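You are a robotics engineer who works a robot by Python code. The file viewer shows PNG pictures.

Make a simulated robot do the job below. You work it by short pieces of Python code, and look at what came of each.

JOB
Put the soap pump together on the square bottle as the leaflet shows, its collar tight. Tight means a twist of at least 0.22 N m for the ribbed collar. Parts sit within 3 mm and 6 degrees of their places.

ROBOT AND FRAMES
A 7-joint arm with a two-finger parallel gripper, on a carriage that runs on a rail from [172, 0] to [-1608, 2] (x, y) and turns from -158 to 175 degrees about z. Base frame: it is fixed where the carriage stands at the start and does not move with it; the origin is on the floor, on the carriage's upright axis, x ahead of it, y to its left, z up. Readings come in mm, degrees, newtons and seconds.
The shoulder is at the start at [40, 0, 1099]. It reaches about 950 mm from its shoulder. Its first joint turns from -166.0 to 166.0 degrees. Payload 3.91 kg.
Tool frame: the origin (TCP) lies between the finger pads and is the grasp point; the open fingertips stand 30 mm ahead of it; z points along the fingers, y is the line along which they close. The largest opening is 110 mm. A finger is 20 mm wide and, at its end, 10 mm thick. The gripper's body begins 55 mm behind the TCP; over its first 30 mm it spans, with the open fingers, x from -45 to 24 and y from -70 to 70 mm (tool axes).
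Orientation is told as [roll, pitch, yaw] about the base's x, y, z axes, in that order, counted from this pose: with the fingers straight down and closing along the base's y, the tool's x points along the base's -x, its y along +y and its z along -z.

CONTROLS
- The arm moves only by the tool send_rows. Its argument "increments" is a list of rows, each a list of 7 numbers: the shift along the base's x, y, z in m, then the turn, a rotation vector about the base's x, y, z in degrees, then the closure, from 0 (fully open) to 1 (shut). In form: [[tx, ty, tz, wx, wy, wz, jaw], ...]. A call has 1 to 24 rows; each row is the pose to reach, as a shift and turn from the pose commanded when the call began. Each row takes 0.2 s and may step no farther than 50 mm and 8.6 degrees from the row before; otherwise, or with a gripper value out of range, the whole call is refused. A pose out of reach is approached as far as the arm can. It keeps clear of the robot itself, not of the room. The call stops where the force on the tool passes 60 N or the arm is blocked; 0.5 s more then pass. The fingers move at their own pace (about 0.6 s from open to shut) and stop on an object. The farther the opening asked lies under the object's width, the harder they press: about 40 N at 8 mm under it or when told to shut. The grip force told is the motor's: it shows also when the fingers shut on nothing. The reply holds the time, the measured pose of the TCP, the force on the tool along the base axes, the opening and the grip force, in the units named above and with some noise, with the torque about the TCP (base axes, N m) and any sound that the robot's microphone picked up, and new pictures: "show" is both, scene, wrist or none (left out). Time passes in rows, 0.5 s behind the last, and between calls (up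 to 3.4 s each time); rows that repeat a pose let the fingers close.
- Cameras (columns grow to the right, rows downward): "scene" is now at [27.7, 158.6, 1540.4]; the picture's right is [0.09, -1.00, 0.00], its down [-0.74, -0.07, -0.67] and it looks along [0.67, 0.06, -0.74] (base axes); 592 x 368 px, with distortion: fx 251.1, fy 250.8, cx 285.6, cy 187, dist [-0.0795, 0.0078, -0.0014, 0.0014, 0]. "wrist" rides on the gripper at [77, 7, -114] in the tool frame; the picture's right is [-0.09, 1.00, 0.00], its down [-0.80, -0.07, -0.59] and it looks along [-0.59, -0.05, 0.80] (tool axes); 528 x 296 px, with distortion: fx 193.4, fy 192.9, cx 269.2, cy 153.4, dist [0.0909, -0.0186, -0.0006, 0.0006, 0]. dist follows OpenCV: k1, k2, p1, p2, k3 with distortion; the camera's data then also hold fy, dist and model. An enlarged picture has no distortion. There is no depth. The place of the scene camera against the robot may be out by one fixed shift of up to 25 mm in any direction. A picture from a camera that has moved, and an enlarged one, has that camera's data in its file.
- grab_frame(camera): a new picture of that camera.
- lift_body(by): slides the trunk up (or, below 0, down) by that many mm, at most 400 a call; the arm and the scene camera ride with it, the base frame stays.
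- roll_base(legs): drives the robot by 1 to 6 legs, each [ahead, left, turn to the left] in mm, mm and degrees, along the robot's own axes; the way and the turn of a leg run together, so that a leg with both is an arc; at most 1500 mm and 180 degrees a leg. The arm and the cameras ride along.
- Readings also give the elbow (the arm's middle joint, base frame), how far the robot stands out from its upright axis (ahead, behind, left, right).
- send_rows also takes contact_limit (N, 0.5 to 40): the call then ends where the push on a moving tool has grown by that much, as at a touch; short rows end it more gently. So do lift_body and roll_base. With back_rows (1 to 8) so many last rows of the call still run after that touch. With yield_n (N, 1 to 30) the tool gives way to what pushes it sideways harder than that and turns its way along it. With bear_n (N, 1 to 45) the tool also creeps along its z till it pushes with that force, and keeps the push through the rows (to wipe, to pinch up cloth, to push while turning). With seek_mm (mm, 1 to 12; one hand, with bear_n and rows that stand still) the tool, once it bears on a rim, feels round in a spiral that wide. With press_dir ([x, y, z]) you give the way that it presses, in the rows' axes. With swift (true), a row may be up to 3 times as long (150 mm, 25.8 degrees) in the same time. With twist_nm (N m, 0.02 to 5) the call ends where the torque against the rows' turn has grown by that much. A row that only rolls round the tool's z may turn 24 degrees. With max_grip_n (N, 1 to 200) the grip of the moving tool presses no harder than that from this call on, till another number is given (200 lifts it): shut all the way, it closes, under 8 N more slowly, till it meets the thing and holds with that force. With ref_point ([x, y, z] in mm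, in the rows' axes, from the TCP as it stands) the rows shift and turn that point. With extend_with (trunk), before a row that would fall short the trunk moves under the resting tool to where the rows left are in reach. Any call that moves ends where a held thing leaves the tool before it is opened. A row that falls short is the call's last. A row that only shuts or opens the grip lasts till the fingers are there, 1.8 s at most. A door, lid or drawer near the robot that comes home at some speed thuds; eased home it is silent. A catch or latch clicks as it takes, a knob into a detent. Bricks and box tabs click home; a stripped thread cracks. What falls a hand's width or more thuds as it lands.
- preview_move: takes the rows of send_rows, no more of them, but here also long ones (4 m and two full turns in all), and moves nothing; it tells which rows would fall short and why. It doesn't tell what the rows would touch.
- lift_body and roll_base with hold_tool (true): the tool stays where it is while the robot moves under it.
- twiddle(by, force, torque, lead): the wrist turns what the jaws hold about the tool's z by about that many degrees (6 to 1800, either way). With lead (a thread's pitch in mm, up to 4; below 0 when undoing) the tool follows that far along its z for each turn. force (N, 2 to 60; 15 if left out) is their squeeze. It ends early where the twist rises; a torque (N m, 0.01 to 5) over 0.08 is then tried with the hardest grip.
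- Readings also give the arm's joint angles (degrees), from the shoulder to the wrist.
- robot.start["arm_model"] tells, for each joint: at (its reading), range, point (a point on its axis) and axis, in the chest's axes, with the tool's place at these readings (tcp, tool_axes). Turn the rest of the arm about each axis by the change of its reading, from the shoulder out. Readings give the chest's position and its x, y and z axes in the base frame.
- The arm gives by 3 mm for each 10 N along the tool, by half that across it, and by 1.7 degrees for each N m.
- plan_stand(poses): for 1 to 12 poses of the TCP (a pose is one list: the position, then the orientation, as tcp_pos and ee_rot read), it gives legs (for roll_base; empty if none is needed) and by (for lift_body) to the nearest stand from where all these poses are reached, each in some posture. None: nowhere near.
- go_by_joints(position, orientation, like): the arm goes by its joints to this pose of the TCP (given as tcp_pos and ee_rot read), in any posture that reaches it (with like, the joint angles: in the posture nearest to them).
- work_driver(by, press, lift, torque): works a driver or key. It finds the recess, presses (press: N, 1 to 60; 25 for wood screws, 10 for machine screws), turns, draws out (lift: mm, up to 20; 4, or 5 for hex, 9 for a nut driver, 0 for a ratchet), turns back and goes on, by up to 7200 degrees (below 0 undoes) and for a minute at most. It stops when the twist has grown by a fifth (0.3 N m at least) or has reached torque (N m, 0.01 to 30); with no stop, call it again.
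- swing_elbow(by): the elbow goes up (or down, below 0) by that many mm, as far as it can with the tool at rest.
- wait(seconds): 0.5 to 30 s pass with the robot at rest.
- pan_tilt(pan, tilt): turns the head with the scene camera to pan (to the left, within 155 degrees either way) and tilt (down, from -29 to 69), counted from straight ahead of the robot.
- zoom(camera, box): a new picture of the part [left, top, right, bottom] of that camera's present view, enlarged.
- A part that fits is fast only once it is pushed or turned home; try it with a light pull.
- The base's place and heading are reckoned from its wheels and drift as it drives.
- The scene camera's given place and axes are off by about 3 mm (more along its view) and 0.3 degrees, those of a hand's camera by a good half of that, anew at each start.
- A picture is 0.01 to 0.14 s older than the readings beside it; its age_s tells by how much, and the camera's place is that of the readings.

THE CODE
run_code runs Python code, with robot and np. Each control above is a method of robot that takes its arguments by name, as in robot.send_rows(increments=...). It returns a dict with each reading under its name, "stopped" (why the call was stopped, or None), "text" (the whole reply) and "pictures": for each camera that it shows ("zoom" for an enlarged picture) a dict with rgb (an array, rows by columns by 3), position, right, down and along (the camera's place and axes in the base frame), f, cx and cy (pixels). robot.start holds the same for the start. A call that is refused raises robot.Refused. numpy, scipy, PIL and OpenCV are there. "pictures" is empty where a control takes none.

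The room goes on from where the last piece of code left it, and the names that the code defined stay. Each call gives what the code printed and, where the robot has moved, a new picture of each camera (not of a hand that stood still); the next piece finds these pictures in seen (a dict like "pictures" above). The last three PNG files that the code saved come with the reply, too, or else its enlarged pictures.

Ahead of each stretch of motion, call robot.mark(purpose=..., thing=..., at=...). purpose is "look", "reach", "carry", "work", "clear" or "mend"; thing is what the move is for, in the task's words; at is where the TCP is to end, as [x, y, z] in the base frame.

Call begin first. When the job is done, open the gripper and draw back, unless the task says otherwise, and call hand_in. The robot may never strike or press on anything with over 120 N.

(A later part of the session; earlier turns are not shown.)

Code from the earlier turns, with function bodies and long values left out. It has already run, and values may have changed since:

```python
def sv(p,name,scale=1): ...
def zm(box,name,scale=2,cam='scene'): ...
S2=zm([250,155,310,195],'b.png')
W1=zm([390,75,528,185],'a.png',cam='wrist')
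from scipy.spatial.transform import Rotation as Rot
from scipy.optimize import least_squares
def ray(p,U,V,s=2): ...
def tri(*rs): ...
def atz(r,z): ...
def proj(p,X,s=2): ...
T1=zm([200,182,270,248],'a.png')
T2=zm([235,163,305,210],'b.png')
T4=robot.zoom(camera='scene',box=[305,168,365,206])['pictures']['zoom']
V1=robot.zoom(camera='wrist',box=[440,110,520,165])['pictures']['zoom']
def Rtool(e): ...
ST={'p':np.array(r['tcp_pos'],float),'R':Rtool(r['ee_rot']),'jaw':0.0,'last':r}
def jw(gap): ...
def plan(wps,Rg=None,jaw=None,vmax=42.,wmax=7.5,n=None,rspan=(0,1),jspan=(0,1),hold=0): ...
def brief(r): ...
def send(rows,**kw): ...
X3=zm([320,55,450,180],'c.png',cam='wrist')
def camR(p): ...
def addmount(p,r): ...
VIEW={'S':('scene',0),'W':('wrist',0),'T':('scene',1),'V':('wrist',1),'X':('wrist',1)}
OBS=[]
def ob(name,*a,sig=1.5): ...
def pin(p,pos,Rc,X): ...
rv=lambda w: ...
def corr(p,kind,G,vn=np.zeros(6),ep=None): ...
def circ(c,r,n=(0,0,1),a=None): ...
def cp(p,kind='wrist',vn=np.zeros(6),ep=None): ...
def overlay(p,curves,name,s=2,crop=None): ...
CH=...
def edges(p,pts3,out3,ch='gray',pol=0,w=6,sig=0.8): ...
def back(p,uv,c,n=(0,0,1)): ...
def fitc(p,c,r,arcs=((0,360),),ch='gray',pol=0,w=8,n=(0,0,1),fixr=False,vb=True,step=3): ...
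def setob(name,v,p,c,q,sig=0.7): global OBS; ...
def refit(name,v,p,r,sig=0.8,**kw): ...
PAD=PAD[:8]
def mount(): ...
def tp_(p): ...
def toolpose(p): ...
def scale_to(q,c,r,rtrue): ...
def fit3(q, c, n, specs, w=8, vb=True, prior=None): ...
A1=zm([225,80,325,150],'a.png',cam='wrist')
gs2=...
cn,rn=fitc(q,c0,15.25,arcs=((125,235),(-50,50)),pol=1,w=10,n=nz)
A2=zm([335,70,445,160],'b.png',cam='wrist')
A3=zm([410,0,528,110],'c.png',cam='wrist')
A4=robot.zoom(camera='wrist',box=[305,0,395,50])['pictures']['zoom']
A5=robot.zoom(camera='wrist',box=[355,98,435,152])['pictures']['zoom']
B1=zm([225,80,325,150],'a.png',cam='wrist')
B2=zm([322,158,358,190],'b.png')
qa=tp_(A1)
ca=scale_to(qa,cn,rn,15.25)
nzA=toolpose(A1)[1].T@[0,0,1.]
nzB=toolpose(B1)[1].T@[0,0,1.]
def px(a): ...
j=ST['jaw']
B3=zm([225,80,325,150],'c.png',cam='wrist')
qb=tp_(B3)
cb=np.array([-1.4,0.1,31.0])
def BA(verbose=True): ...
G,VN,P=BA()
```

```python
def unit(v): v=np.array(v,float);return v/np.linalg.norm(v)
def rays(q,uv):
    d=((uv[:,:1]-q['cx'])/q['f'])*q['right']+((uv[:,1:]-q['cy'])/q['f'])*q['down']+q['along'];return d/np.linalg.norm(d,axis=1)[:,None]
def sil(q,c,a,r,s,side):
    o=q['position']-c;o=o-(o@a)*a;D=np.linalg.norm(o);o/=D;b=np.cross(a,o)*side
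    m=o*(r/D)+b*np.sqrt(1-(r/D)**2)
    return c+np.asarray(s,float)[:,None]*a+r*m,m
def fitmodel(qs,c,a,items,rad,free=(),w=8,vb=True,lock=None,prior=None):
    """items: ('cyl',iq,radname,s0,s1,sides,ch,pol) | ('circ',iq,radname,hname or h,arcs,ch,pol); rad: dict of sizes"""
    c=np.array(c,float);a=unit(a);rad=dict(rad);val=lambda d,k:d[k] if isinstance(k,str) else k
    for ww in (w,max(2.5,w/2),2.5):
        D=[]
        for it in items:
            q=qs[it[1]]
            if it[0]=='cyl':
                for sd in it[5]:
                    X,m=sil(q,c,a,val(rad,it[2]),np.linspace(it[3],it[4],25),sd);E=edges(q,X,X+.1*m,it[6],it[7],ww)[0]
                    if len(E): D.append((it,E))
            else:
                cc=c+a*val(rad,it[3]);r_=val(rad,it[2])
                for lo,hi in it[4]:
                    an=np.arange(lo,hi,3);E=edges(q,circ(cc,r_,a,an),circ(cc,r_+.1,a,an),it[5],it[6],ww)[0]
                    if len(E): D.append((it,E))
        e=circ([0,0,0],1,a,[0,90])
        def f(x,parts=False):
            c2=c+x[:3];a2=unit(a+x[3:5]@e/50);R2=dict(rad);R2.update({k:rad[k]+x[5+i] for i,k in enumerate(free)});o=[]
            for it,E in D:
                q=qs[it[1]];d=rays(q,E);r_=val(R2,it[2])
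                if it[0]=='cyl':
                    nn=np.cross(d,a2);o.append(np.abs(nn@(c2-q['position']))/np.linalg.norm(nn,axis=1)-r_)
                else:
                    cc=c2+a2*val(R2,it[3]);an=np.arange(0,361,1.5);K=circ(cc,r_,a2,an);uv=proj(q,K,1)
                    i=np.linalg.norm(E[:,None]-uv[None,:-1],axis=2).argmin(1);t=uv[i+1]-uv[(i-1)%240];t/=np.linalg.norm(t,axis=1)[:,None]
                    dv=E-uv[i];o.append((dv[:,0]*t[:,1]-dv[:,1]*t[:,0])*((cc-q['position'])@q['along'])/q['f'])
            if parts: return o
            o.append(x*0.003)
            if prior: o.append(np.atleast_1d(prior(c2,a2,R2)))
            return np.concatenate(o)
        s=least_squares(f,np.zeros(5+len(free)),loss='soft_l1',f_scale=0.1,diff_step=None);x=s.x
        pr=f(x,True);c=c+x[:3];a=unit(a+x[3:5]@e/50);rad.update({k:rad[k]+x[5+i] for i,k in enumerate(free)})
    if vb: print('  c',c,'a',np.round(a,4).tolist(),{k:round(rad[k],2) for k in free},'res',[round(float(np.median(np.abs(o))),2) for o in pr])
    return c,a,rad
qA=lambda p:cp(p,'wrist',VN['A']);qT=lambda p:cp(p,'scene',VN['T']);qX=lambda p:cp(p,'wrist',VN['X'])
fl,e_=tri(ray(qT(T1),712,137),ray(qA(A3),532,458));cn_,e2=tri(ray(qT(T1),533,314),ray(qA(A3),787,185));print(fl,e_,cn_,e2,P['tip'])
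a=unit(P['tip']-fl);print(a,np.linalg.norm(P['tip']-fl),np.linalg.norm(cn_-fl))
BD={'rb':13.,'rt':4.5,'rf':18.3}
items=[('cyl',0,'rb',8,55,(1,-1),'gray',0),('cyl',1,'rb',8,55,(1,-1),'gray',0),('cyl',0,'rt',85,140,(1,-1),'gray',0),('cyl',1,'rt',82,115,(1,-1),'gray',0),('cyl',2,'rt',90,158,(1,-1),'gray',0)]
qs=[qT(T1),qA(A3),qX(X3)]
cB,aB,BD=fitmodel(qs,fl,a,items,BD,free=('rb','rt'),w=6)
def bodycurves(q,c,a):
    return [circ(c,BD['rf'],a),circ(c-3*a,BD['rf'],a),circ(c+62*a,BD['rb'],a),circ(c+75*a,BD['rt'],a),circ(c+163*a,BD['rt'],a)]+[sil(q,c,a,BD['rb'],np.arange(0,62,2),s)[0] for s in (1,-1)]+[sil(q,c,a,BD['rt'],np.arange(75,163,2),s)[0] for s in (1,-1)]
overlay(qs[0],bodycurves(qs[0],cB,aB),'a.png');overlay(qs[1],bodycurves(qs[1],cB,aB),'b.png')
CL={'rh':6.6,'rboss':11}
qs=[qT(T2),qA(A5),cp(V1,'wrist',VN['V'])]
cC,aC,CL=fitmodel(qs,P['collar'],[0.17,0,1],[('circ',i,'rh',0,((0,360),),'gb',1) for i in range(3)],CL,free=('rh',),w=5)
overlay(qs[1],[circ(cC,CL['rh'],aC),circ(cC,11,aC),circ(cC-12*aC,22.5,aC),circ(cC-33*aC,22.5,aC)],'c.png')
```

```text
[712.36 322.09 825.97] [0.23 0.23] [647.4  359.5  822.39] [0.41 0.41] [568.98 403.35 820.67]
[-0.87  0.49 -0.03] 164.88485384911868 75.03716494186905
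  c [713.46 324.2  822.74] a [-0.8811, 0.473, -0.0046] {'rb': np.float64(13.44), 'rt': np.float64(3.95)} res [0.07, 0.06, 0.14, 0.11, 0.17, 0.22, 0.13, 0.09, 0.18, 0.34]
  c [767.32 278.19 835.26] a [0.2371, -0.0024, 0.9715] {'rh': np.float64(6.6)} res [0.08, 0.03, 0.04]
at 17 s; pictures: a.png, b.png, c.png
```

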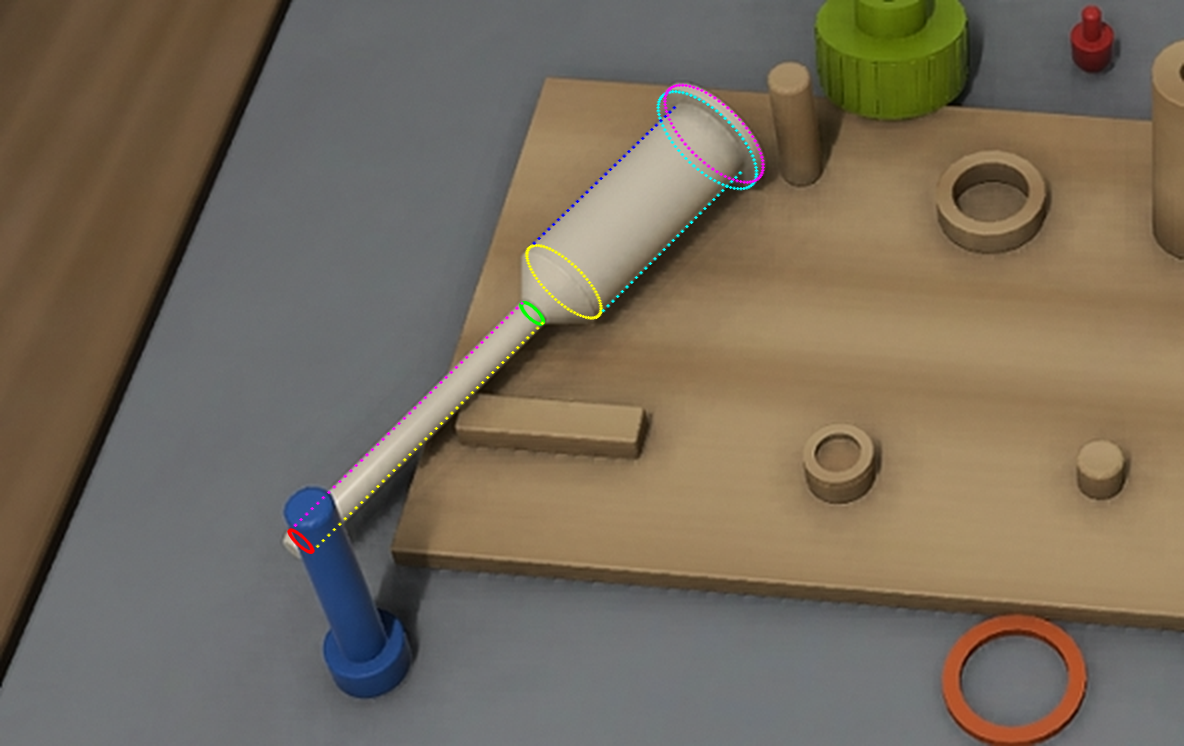

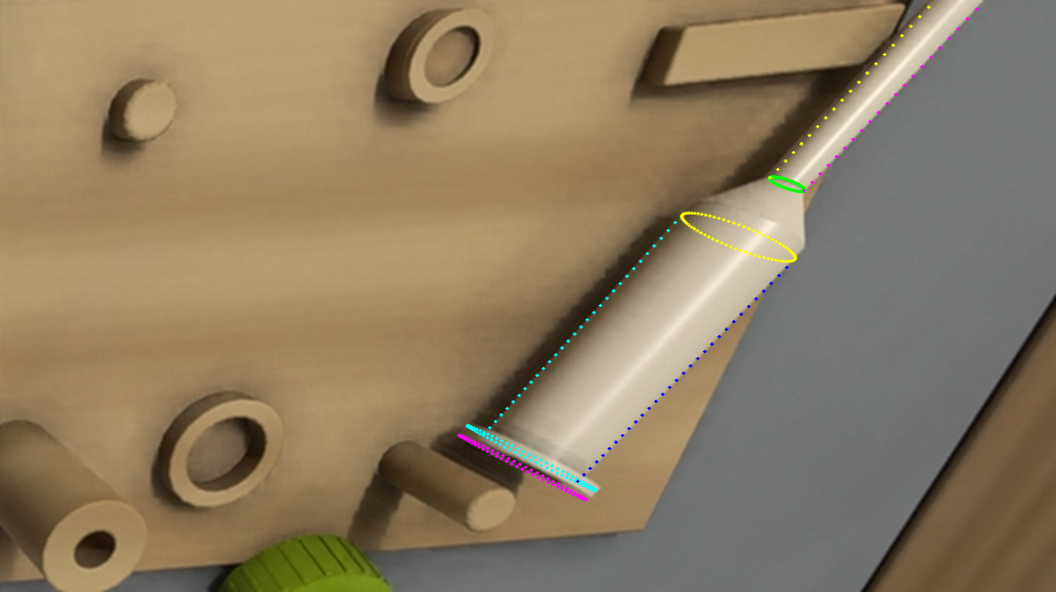

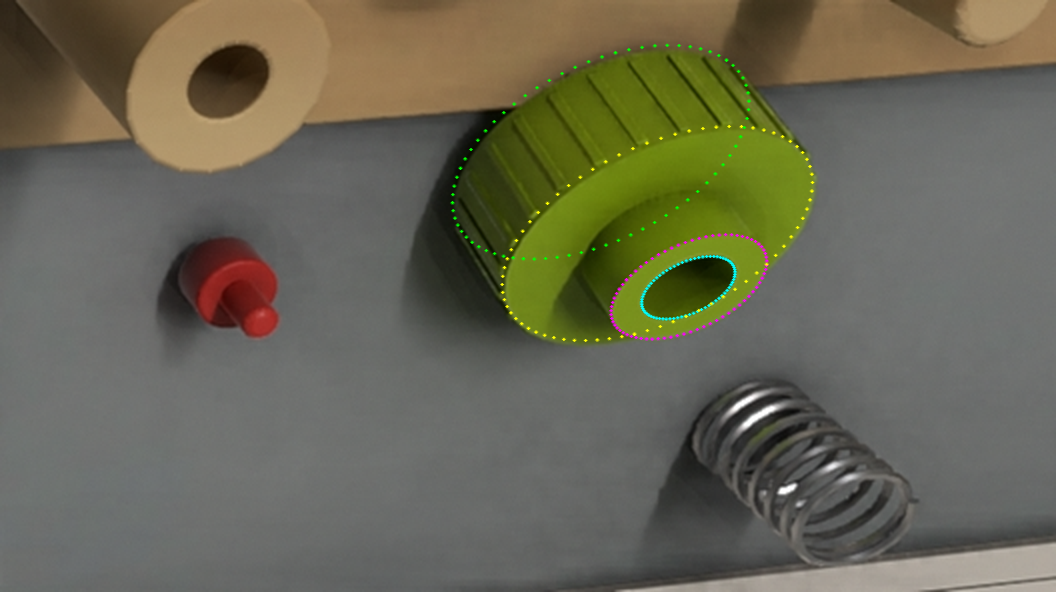

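```python
robot.mark(purpose='clear',thing='gasket ring',at=[660,49,1010])
r=send([[0.0002,-0.0006,0,0,0,0,ST['jaw']],[0.0002,-0.0006,0,0,0,0,jw(48)]])
B4=zm([225,80,325,150],'c.png',cam='wrist');print(toolpose(B4)[0])
qb=tp_(B4);cg,ng=fit3(qb,[-1.5,0,28],[0,0.0,-1],gs2,w=6)
B5=zm([322,158,358,190],'b.png')
qs=cp(B5,'scene',VN['T']);c,rr=fitc(qs,P['neck']+[0,0,2.5],14,arcs=((100,260),),ch='rb',pol=1);c,rr=fitc(qs,P['neck']+[0,0,2.5],18.3,arcs=((-80,80),),ch='rb',pol=-1)
print(P['neck'])
```

```text
{'stopped': None, 'time_s': 18.1, 'tcp_pos': [661.5, 48.1, 1007.8], 'ee_rot': [-0.3, 0.1, -0.4], 'force': [-0.4, 0.7, -0.1], 'ft_torque': [0.03, -0.01, 0.02], 'finger_gap': 47.7, 'grip_force': 0.1, 'joint angles': [4.1, 13.8, 11.7, 106.2, -3.4, 60.5, 9.4], 'elbow': [333.8, 0.8, 1359.3]}
["joints allow a turn about the tool's z of: [170.0, -190.0]"]
cmd [ 660.1   48.7 1010.6]
[ 658.85   48.64 1010.13]
  c [-0.83  0.13 26.35] n [-0.01 -0.01 -1.  ] tilt deg [-0.86 -0.37] med res 0.057
  c [662.24  48.04 981.78] r 14.08 n 54 med res 0.031
  c [662.16  48.05 981.78] r 18.40 n 54 med res 0.026
[662.1   48.73 979.28]
at 18 s; pictures: scene, wrist, c.png, b.png
```

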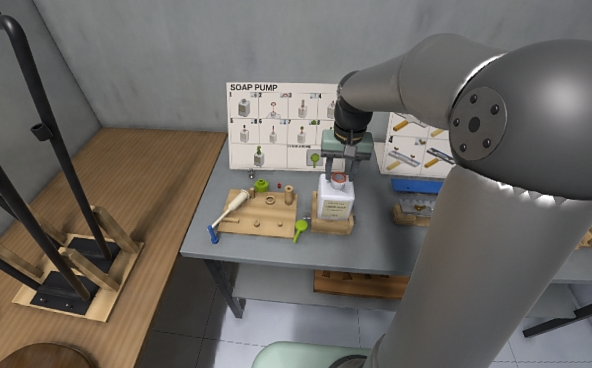

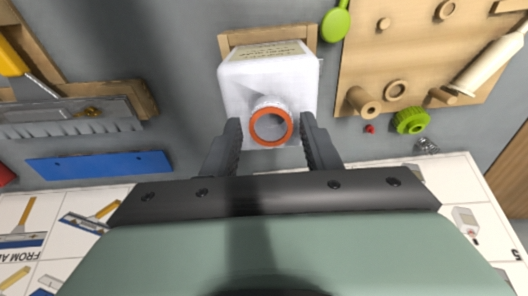

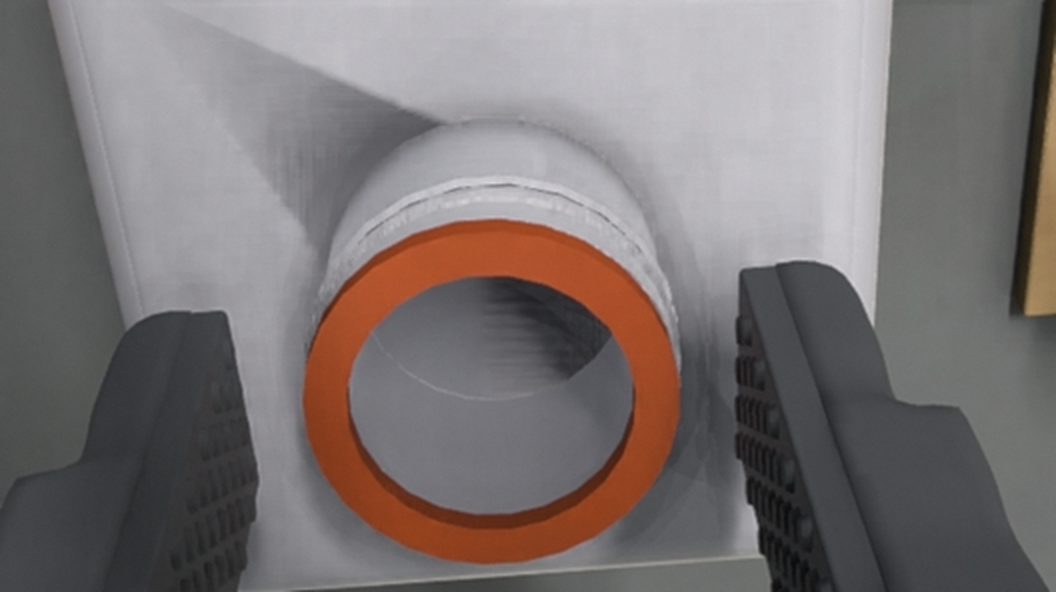

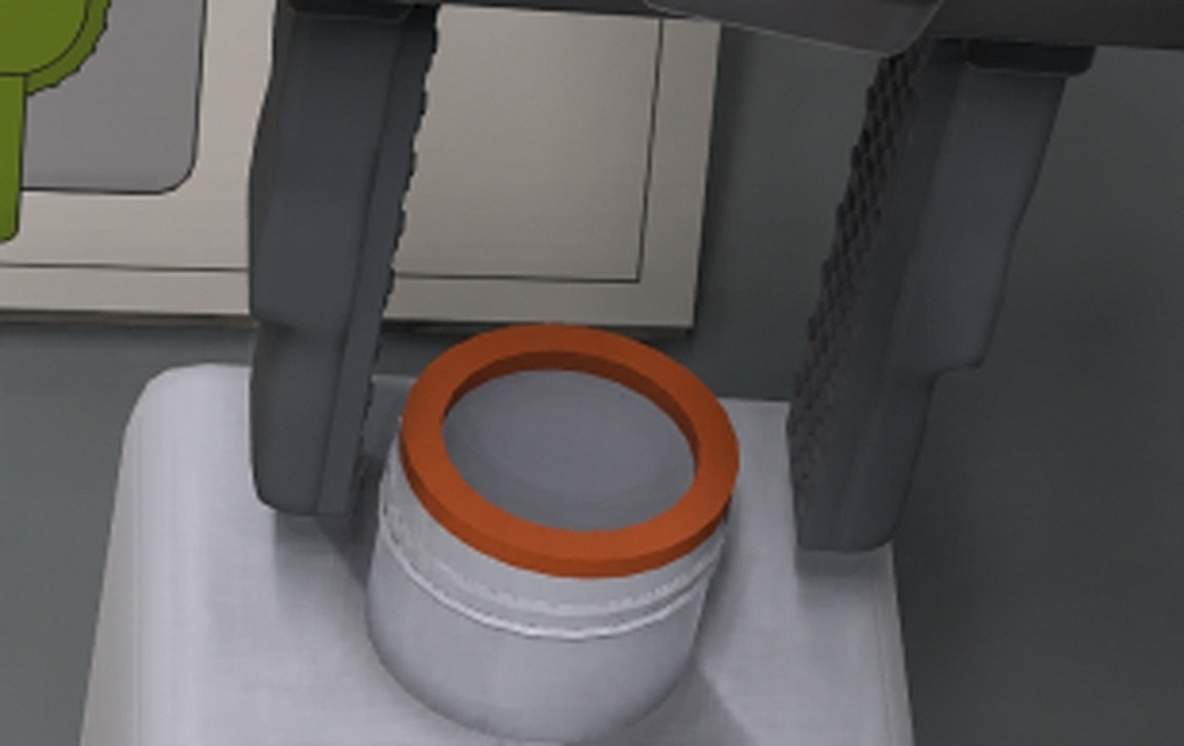

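```python
robot.mark(purpose='reach',thing='pump body',at=[702,330.3,843])
Rb=Rtool([0,0,-28.2])
rows=plan([[660,49,1085],[680,170,1060],[702,330.3,1010],[702,330.3,880]],Rg=Rb,vmax=40,rspan=(0.2,0.95))
print((np.array(rows)[:,:3]*1000+ST['p']).round().tolist())
print(robot.preview_move(increments=rows)['text'])
r=send(rows)
C1=zm([205,20,335,150],'a.png',cam='wrist');print(toolpose(C1)[0])
C2=zm([225,75,325,150],'b.png',cam='wrist')
```

```text
[[660.0, 49.0, 1016.0], [661.0, 54.0, 1031.0], [664.0, 74.0, 1048.0], [669.0, 109.0, 1053.0], [675.0, 146.0, 1049.0], [681.0, 182.0, 1040.0], [686.0, 216.0, 1026.0], [690.0, 249.0, 1008.0], [695.0, 279.0, 986.0], [698.0, 304.0, 959.0], [701.0, 322.0, 927.0], [702.0, 329.0, 901.0], [702.0, 330.0, 885.0], [702.0, 330.0, 880.0]]
every row is in reach
{'stopped': None, 'time_s': 21.4, 'tcp_pos': [702.9, 330.1, 878.8], 'ee_rot': [0.2, 0.0, -27.9], 'force': [-0.4, -0.1, 0.0], 'ft_torque': [0.0, 0.01, 0.0], 'finger_gap': 47.7, 'grip_force': 0.0, 'joint angles': [-26.8, 41.7, 9.9, 83.6, -7.9, 55.2, 66.8], 'elbow': [452.5, 134.2, 1257.5]}
["joints allow a turn about the tool's z of: [150.0, -270.0]"]
cmd [702.  330.3 880. ]
[704.17 330.01 879.87]
at 21 s; pictures: scene, wrist, a.png, b.png
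```

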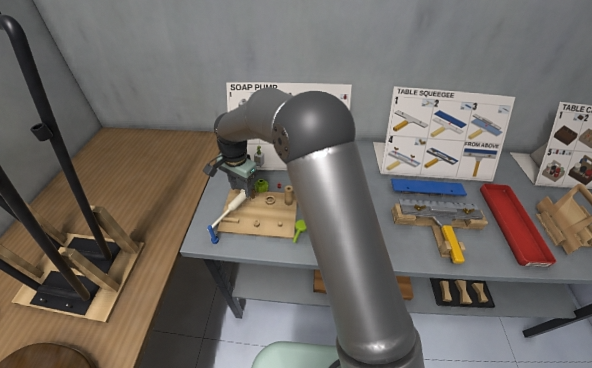

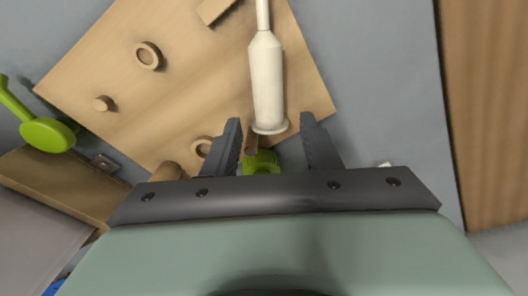

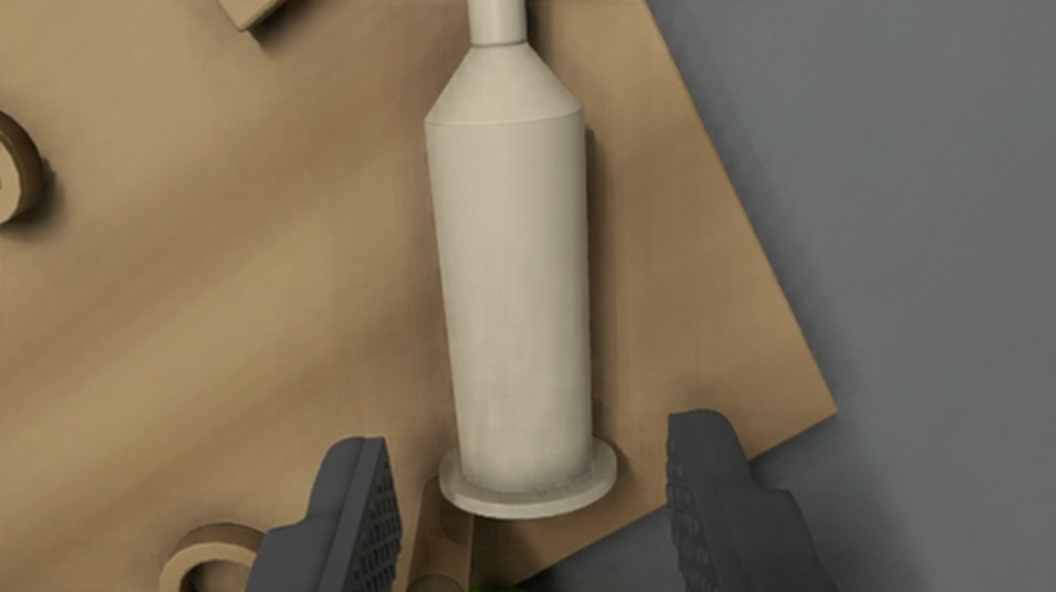

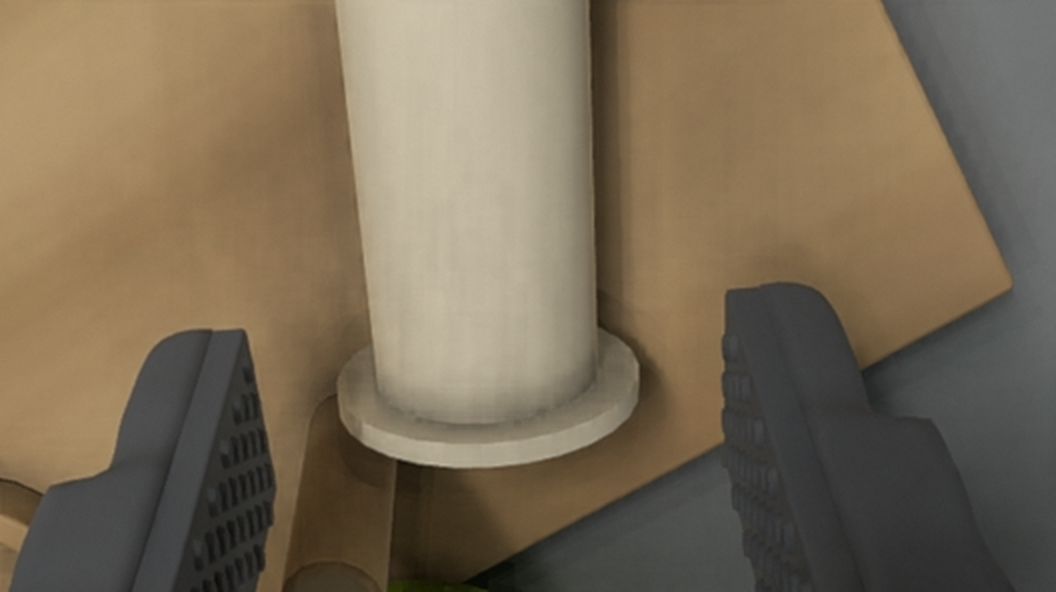

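```python
CH['B']=lambda a:a[...,2]
CH['sat']=lambda a:200*(a[...,2]+5)/(a[...,0]+5)
C3=robot.zoom(camera='wrist',box=[240,0,290,50])['pictures']['zoom']
tpos,Rt=toolpose(C1)
c0=Rt.T@(np.array([712.6,324.6,824])-tpos);a0=Rt.T@unit([-0.881,0.473,-0.03]);print(c0,a0)
print(circ([0,0,0],1,a0,[0,90]))
BD.update(rb=13.1,rt=4.4,rf=18.3,hf=-2.4,Lb=65.)
qs=[tp_(C1),tp_(C2),tp_(C3)]
items=[('cyl',0,'rb',12,62,(1,-1),'B',-1),('cyl',1,'rb',12,40,(1,-1),'B',-1),('cyl',2,'rt',78,90,(1,-1),'B',-1),('circ',1,'rf','hf',((-80,80),),'B',-1),('circ',1,'rf',0,((105,125),(235,255)),'sat',-1)]
c1,a1,BD=fitmodel(qs,c0,a0,items,BD,free=('rb','rt','hf','rf'),w=9,prior=lambda c,a,R:[(c[2]-c0[2])*1.0])
def bodycurves(q,c,a):
    return [circ(c,BD['rf'],a),circ(c+BD['hf']*a,BD['rf'],a),circ(c+BD['Lb']*a,BD['rb'],a),circ(c+75*a,BD['rt'],a),circ(c+165*a,BD['rt'],a),circ(c,BD['rb'],a)]+[sil(q,c,a,BD['rb'],np.arange(0,BD['Lb'],2),s)[0] for s in (1,-1)]+[sil(q,c,a,BD['rt'],np.arange(75,163,2),s)[0] for s in (1,-1)]
overlay(qs[0],bodycurves(qs[0],c1,a1),'a.png');overlay(qs[1],bodycurves(qs[1],c1,a1),'b.png')
```

```text
[-9.86 -0.9  55.89] [1.   0.01 0.03]
[[ 0.03  0.   -1.  ]
 [-0.01  1.   -0.  ]]
  c [-10.49  -1.23  55.88] a [0.999, 0.0255, 0.0378] {'rb': np.float64(13.52), 'rt': np.float64(4.52), 'hf': np.float64(-3.07), 'rf': np.float64(18.52)} res [0.07, 0.04, 0.04, 0.02, 0.01, 0.01, 0.02, 0.02, 0.02]
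at 21 s; pictures: a.png, b.png
```

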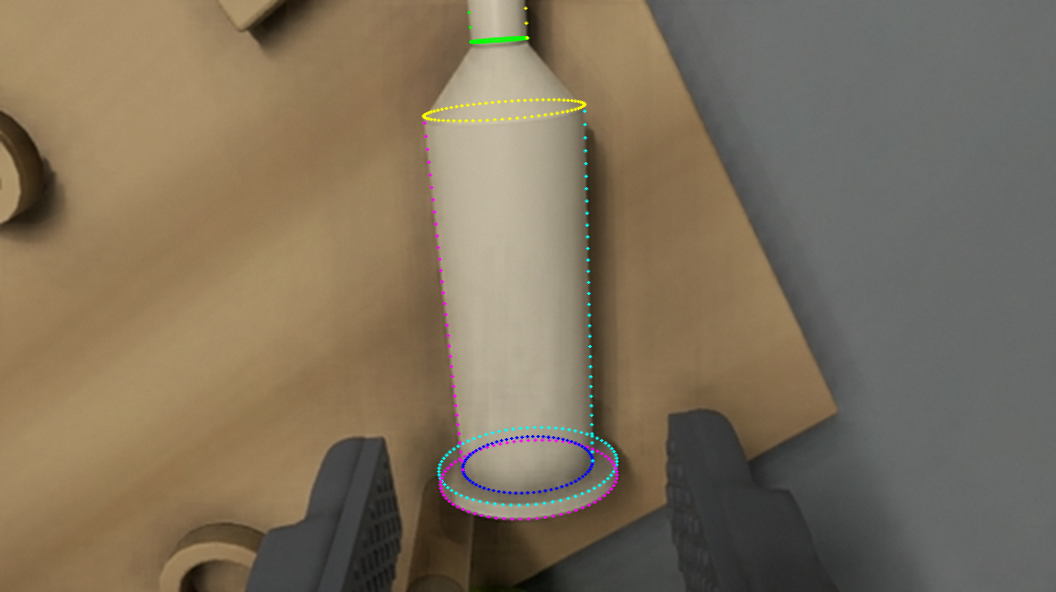

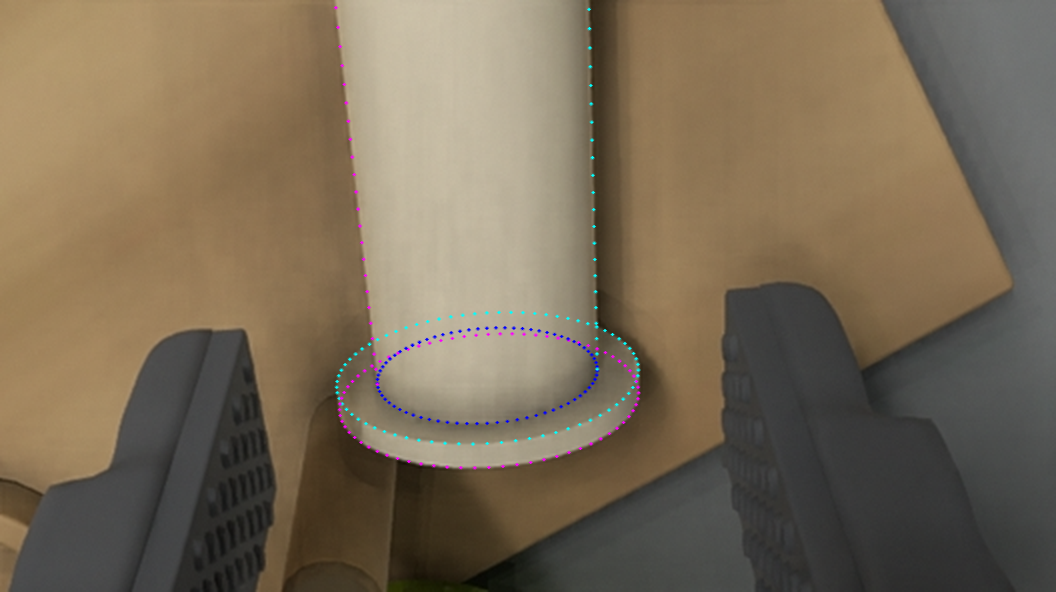

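```python
def align(u,v):
    u=unit(u);v=unit(v);w=np.cross(u,v);s=np.linalg.norm(w)
    return np.eye(3) if s<1e-9 else Rot.from_rotvec(w/s*np.arctan2(s,u@v)).as_matrix()
dR=align([1,0,0],a1);Rn=Rt@dR
dp=Rt@c1-Rn@np.array([-12.3,0,19]);print(dp)
Rg=(Rn@Rt.T)@ST['R']
r=send(plan([ST['p']+dp*[1,1,0.3],ST['p']+dp],Rg=Rg,vmax=12,rspan=(0,0.7)))
D1=zm([225,70,325,160],'b.png',cam='wrist');D2=robot.zoom(camera='wrist',box=[225,0,305,80])['pictures']['zoom']
def fitbody(pa,pb,c,a,w=10,s1=(30,45),s2=(45,62)):
    qs=[tp_(pa),tp_(pb)]
    items=[('cyl',0,'rb',*s1,(1,-1),'B',-1),('cyl',1,'rb',*s2,(1,-1),'B',-1),('cyl',1,'rt',78,88,(1,-1),'B',-1),('circ',0,'rf','hf',((-70,70),),'B',-1)]
    c,a,_=fitmodel(qs,c,a,items,BD,w=w);overlay(qs[0],bodycurves(qs[0],c,a),'a.png');overlay(qs[1],bodycurves(qs[1],c,a),'c.png');return c,a
c2,a2=fitbody(D1,D2,[-12.3,0,19],[1,0,0],s1=(8,35),s2=(40,62))
```

```text
[ -2.55   0.37 -37.37]
{'stopped': None, 'time_s': 22.6, 'tcp_pos': [701.6, 330.3, 842.5], 'ee_rot': [0.2, -2.1, -29.1], 'force': [0.5, 0.2, -0.4], 'ft_torque': [-0.02, 0.04, -0.01], 'finger_gap': 47.7, 'grip_force': 0.1, 'joint angles': [-29.0, 43.8, 7.9, 86.1, -9.5, 49.6, 70.1], 'elbow': [455.6, 147.6, 1249.5]}
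["joints allow a turn about the tool's z of: [150.0, -270.0]"]
cmd [699.45 330.67 842.63]
  c [-13.07  -0.71  19.45] a [1.0, 0.0028, 0.0067] {} res [0.02, 0.02, 0.02, 0.02, 0.01, 0.01, 0.03]
at 23 s; pictures: scene, wrist, b.png, a.png, c.png
```

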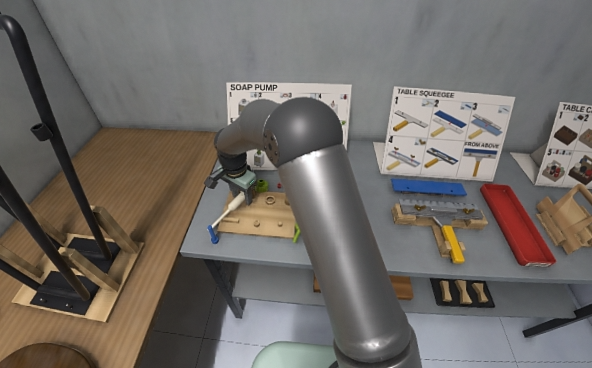

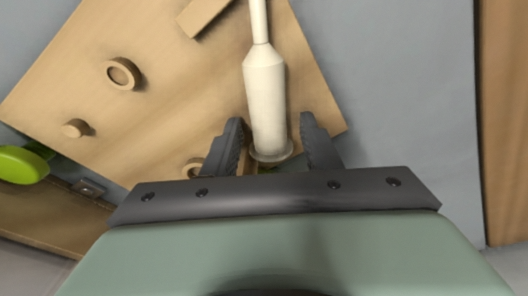

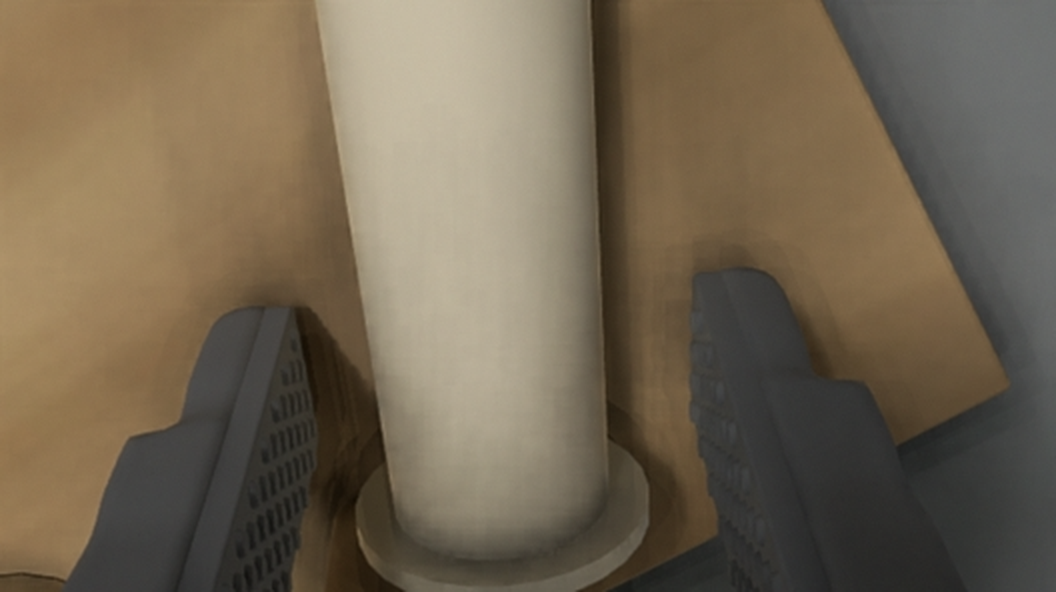

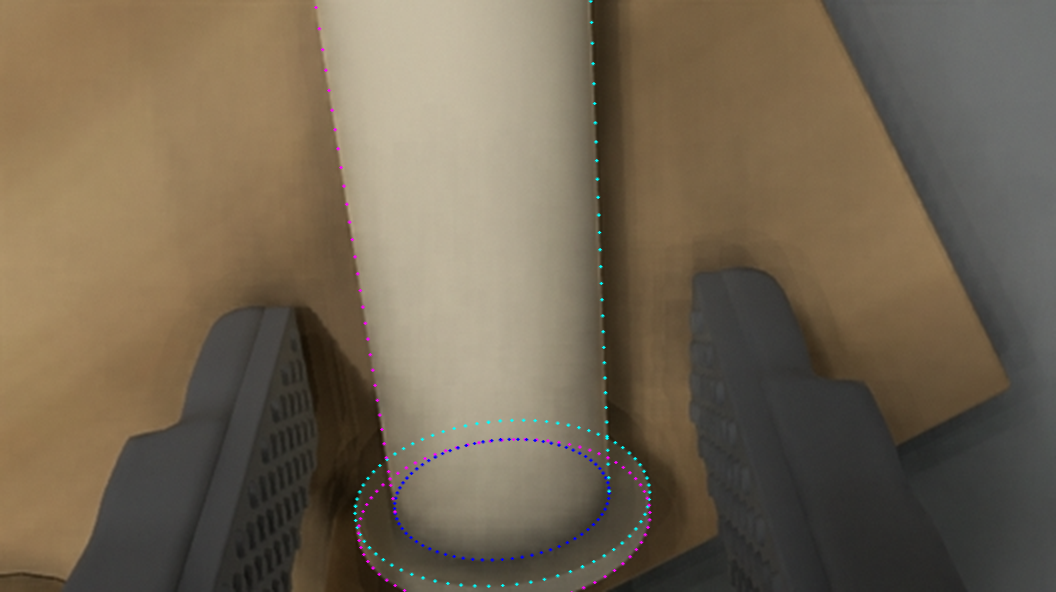

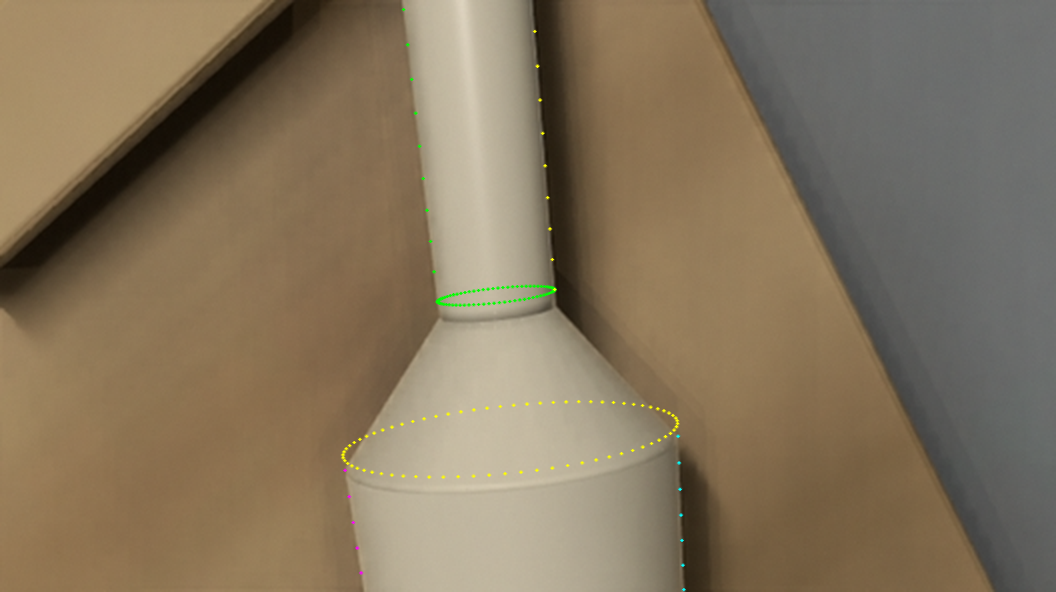

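```python
BD['Lb']=64.
r=send([[0,0,0,0,0,0,jw(18)]],max_grip_n=25)
D1=zm([225,70,325,165],'b.png',cam='wrist');D2=robot.zoom(camera='wrist',box=[225,0,305,80])['pictures']['zoom']
c2,a2=fitbody(D1,D2,[-13,0,19.4],[1,0,0],s1=(26,38),s2=(40,62))
```

```text
{'stopped': None, 'time_s': 23.8, 'tcp_pos': [701.6, 330.3, 842.6], 'ee_rot': [0.2, -2.1, -29.1], 'force': [0.6, 0.0, 0.2], 'ft_torque': [-0.01, 0.01, -0.02], 'finger_gap': 26.0, 'grip_force': 22.4, 'joint angles': [-28.9, 43.8, 7.9, 86.2, -9.5, 49.6, 70.1], 'elbow': [455.6, 147.6, 1249.5]}
['mean force: [-0.01, -0.08, -0.28]', "joints allow a turn about the tool's z of: [150.0, -270.0]"]
cmd [699.45 330.67 842.63]
  c [-12.9    0.04  19.17] a [1.0, -0.0046, 0.0085] {} res [0.03, 0.02, 0.02, 0.01, 0.02, 0.02, 0.03]
at 24 s; pictures: scene, wrist, b.png, a.png, c.png
```

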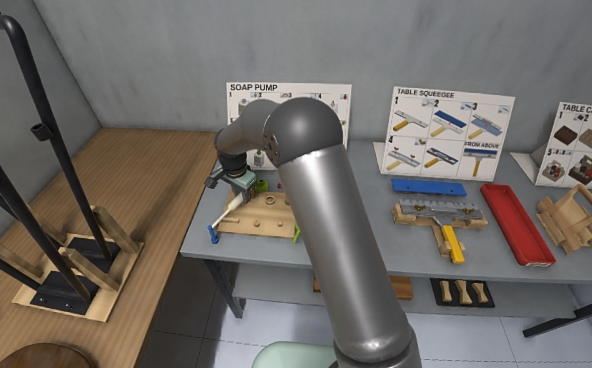

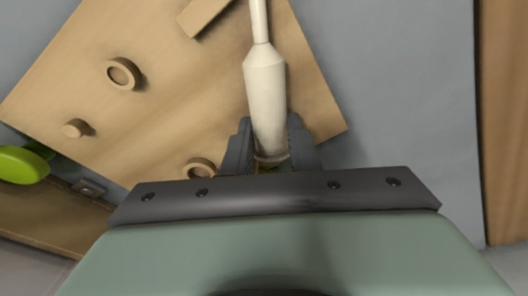

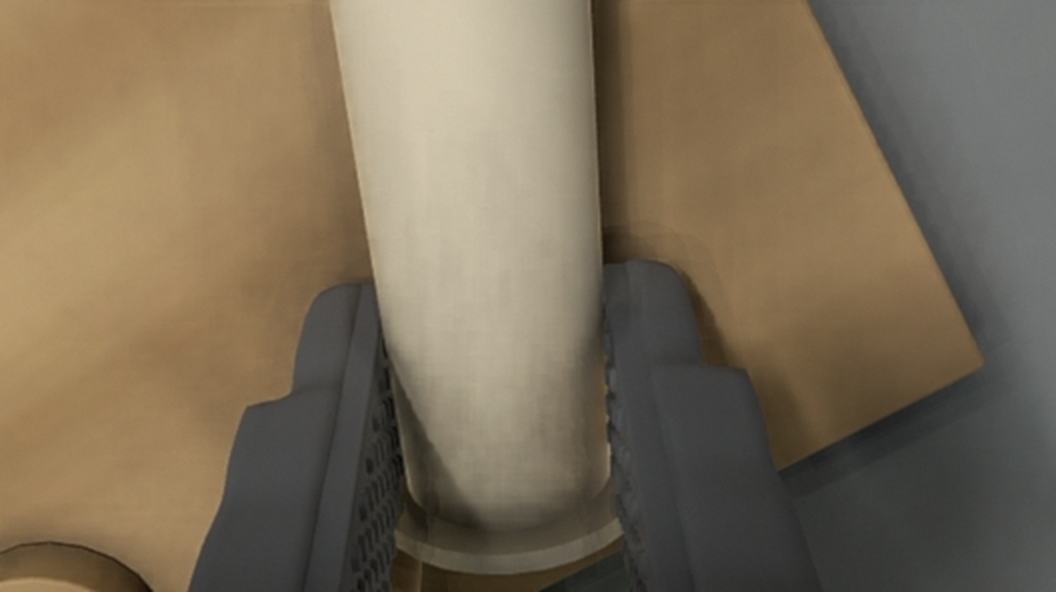

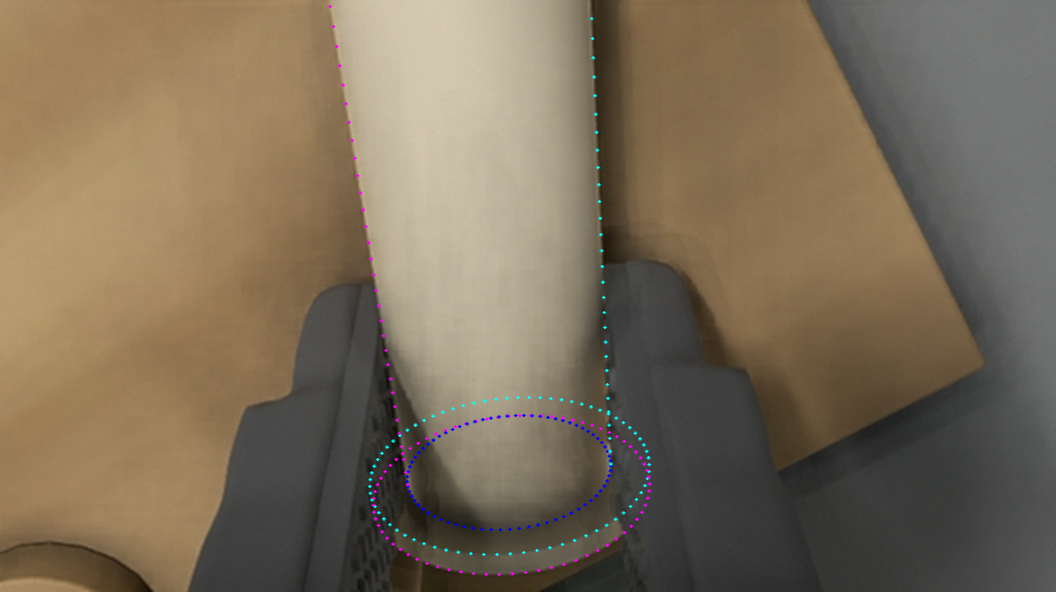

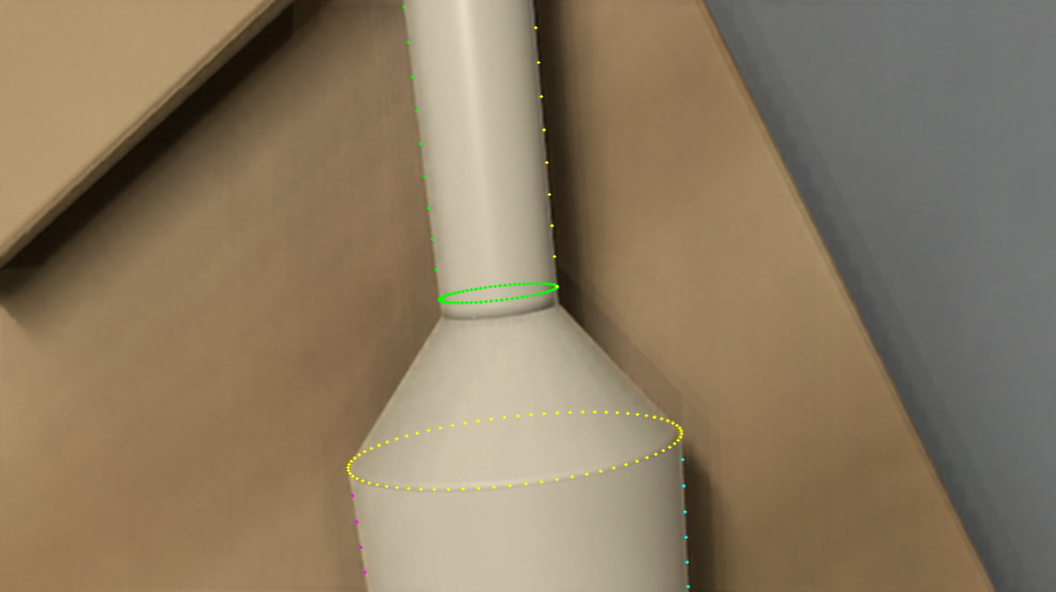

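```python
psi=np.radians(-45);tz=np.array([np.cos(psi),np.sin(psi),0]);tx=np.array([0,0,-1.]);Rh=np.stack([tx,np.cross(tz,tx),tz],1)
Rh=Rh@align(a2,[1,0,0]);print(Rh@a2)
NECK=np.array([662.2,48.3,982.0])
tip_t=c2+165*a2
pg=NECK+[0,0,22]-Rh@tip_t;print(pg)
rows=plan([ST['p']+[0,0,170],[690,270,1190],pg+[0,10,30],pg],Rg=Rh,n=22,rspan=(0.18,0.95),wmax=8)
def along(rows,pts):
    for w in rows:
        Rr=Rot.from_rotvec(w[3:6],degrees=True).as_matrix()@ST['R'];p=ST['p']+np.array(w[:3])*1000
        print(*[(p+Rr@np.array(x,float)).round() for x in pts],np.round(np.linalg.norm(w[3:6])))
along(rows,[[0,0,0],tip_t,[0,0,-205]])
print(robot.preview_move(increments=rows)['text'])
last=np.array(rows[-1]);print(robot.preview_move(increments=rows+[list(last+[0,0,-0.08,0,0,0,0]),list(last+[0,0,-0.165,0,0,0,0])])['text'])
```

```text
[-0. -0. -1.]
[ 648.58   61.94 1156.26]
[699. 331. 845.] [568. 405. 819.] [ 693.  334. 1050.] 0.0
[699. 331. 853.] [568. 405. 827.] [ 693.  334. 1058.] 0.0
[699. 330. 867.] [568. 404. 841.] [ 693.  334. 1072.] 0.0
[699. 329. 886.] [567. 403. 860.] [ 692.  333. 1091.] 0.0
[699. 327. 910.] [568. 401. 881.] [ 690.  332. 1115.] 1.0
[698. 322. 939.] [568. 397. 904.] [ 682.  334. 1143.] 3.0
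[697. 316. 968.] [570. 390. 922.] [ 669.  336. 1170.] 8.0
[695. 308. 996.] [574. 380. 936.] [ 652.  341. 1194.] 13.0
[ 693.  297. 1024.] [580. 366. 948.] [ 632.  345. 1214.] 20.0
[ 691.  284. 1051.] [587. 349. 959.] [ 613.  346. 1229.] 27.0
[ 688.  268. 1076.] [594. 328. 970.] [ 595.  345. 1241.] 34.0
[ 684.  250. 1099.] [602. 303. 980.] [ 577.  339. 1249.] 41.0
[ 680.  229. 1119.] [611. 274. 990.] [ 561.  330. 1251.] 48.0
[ 676.  205. 1137.] [620. 242. 999.] [ 547.  318. 1249.] 55.0
[ 671.  180. 1151.] [ 629.  207. 1006.] [ 534.  302. 1242.] 62.0
[ 665.  152. 1162.] [ 638.  169. 1012.] [ 523.  283. 1230.] 69.0
[ 660.  124. 1168.] [ 647.  131. 1015.] [ 515.  262. 1213.] 76.0
[ 655.  101. 1170.] [ 655.   98. 1016.] [ 509.  242. 1196.] 82.0
[ 652.   82. 1168.] [ 659.   73. 1015.] [ 506.  226. 1180.] 85.0
[ 650.   70. 1164.] [ 662.   57. 1011.] [ 504.  214. 1168.] 88.0
[ 649.   63. 1159.] [ 662.   50. 1006.] [ 504.  208. 1160.] 88.0
[ 649.   62. 1156.] [ 662.   48. 1004.] [ 504.  207. 1158.] 88.0
every row is in reach
every row is in reach
at 24 s; pictures: scene, wrist
```

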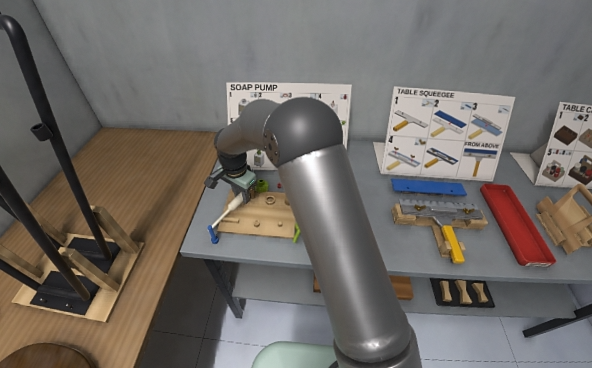

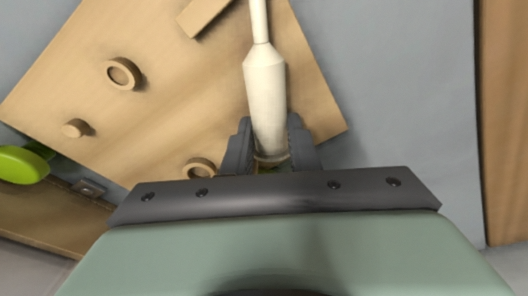

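```python
robot.mark(purpose='carry',thing='pump body into the bottle',at=[648.6,62,996])
r=send(rows)
E1=robot.zoom(camera='wrist',box=[225,70,325,165])['pictures']['zoom'];E2=robot.zoom(camera='wrist',box=[225,0,305,80])['pictures']['zoom']
c3,a3=fitbody(E1,E2,c2,a2,s1=(26,38),s2=(40,62))
E3=zm([305,110,375,200],'b.png')
tpos,Rt=toolpose(E1);print(tpos,Rt@a3,tpos+Rt@(c3+165*a3))
```

```text
{'stopped': None, 'time_s': 28.6, 'tcp_pos': [647.8, 62.4, 1156.9], 'ee_rot': [-18.5, -89.6, -26.2], 'force': [0.1, 0.2, -0.7], 'ft_torque': [-0.01, 0.03, 0.01], 'finger_gap': 26.0, 'grip_force': 22.3, 'joint angles': [-47.9, 5.0, -13.9, 127.9, -96.4, 80.8, 133.2], 'elbow': [262.8, 46.7, 1375.1]}
["joints allow a turn about the tool's z of: [30.0, -300.0]"]
cmd [ 648.58   61.94 1156.26]
  c [-29.17  -2.04  38.5 ] a [0.9985, 0.0193, 0.0503] {} res [0.08, 0.04, 0.1, 0.03, 0.47, 0.08]
[ 649.33   62.44 1157.05] [ 0.04 -0.02 -1.  ] [ 682.7    30.74 1021.19]
at 29 s; pictures: scene, wrist, a.png, c.png, b.png
```

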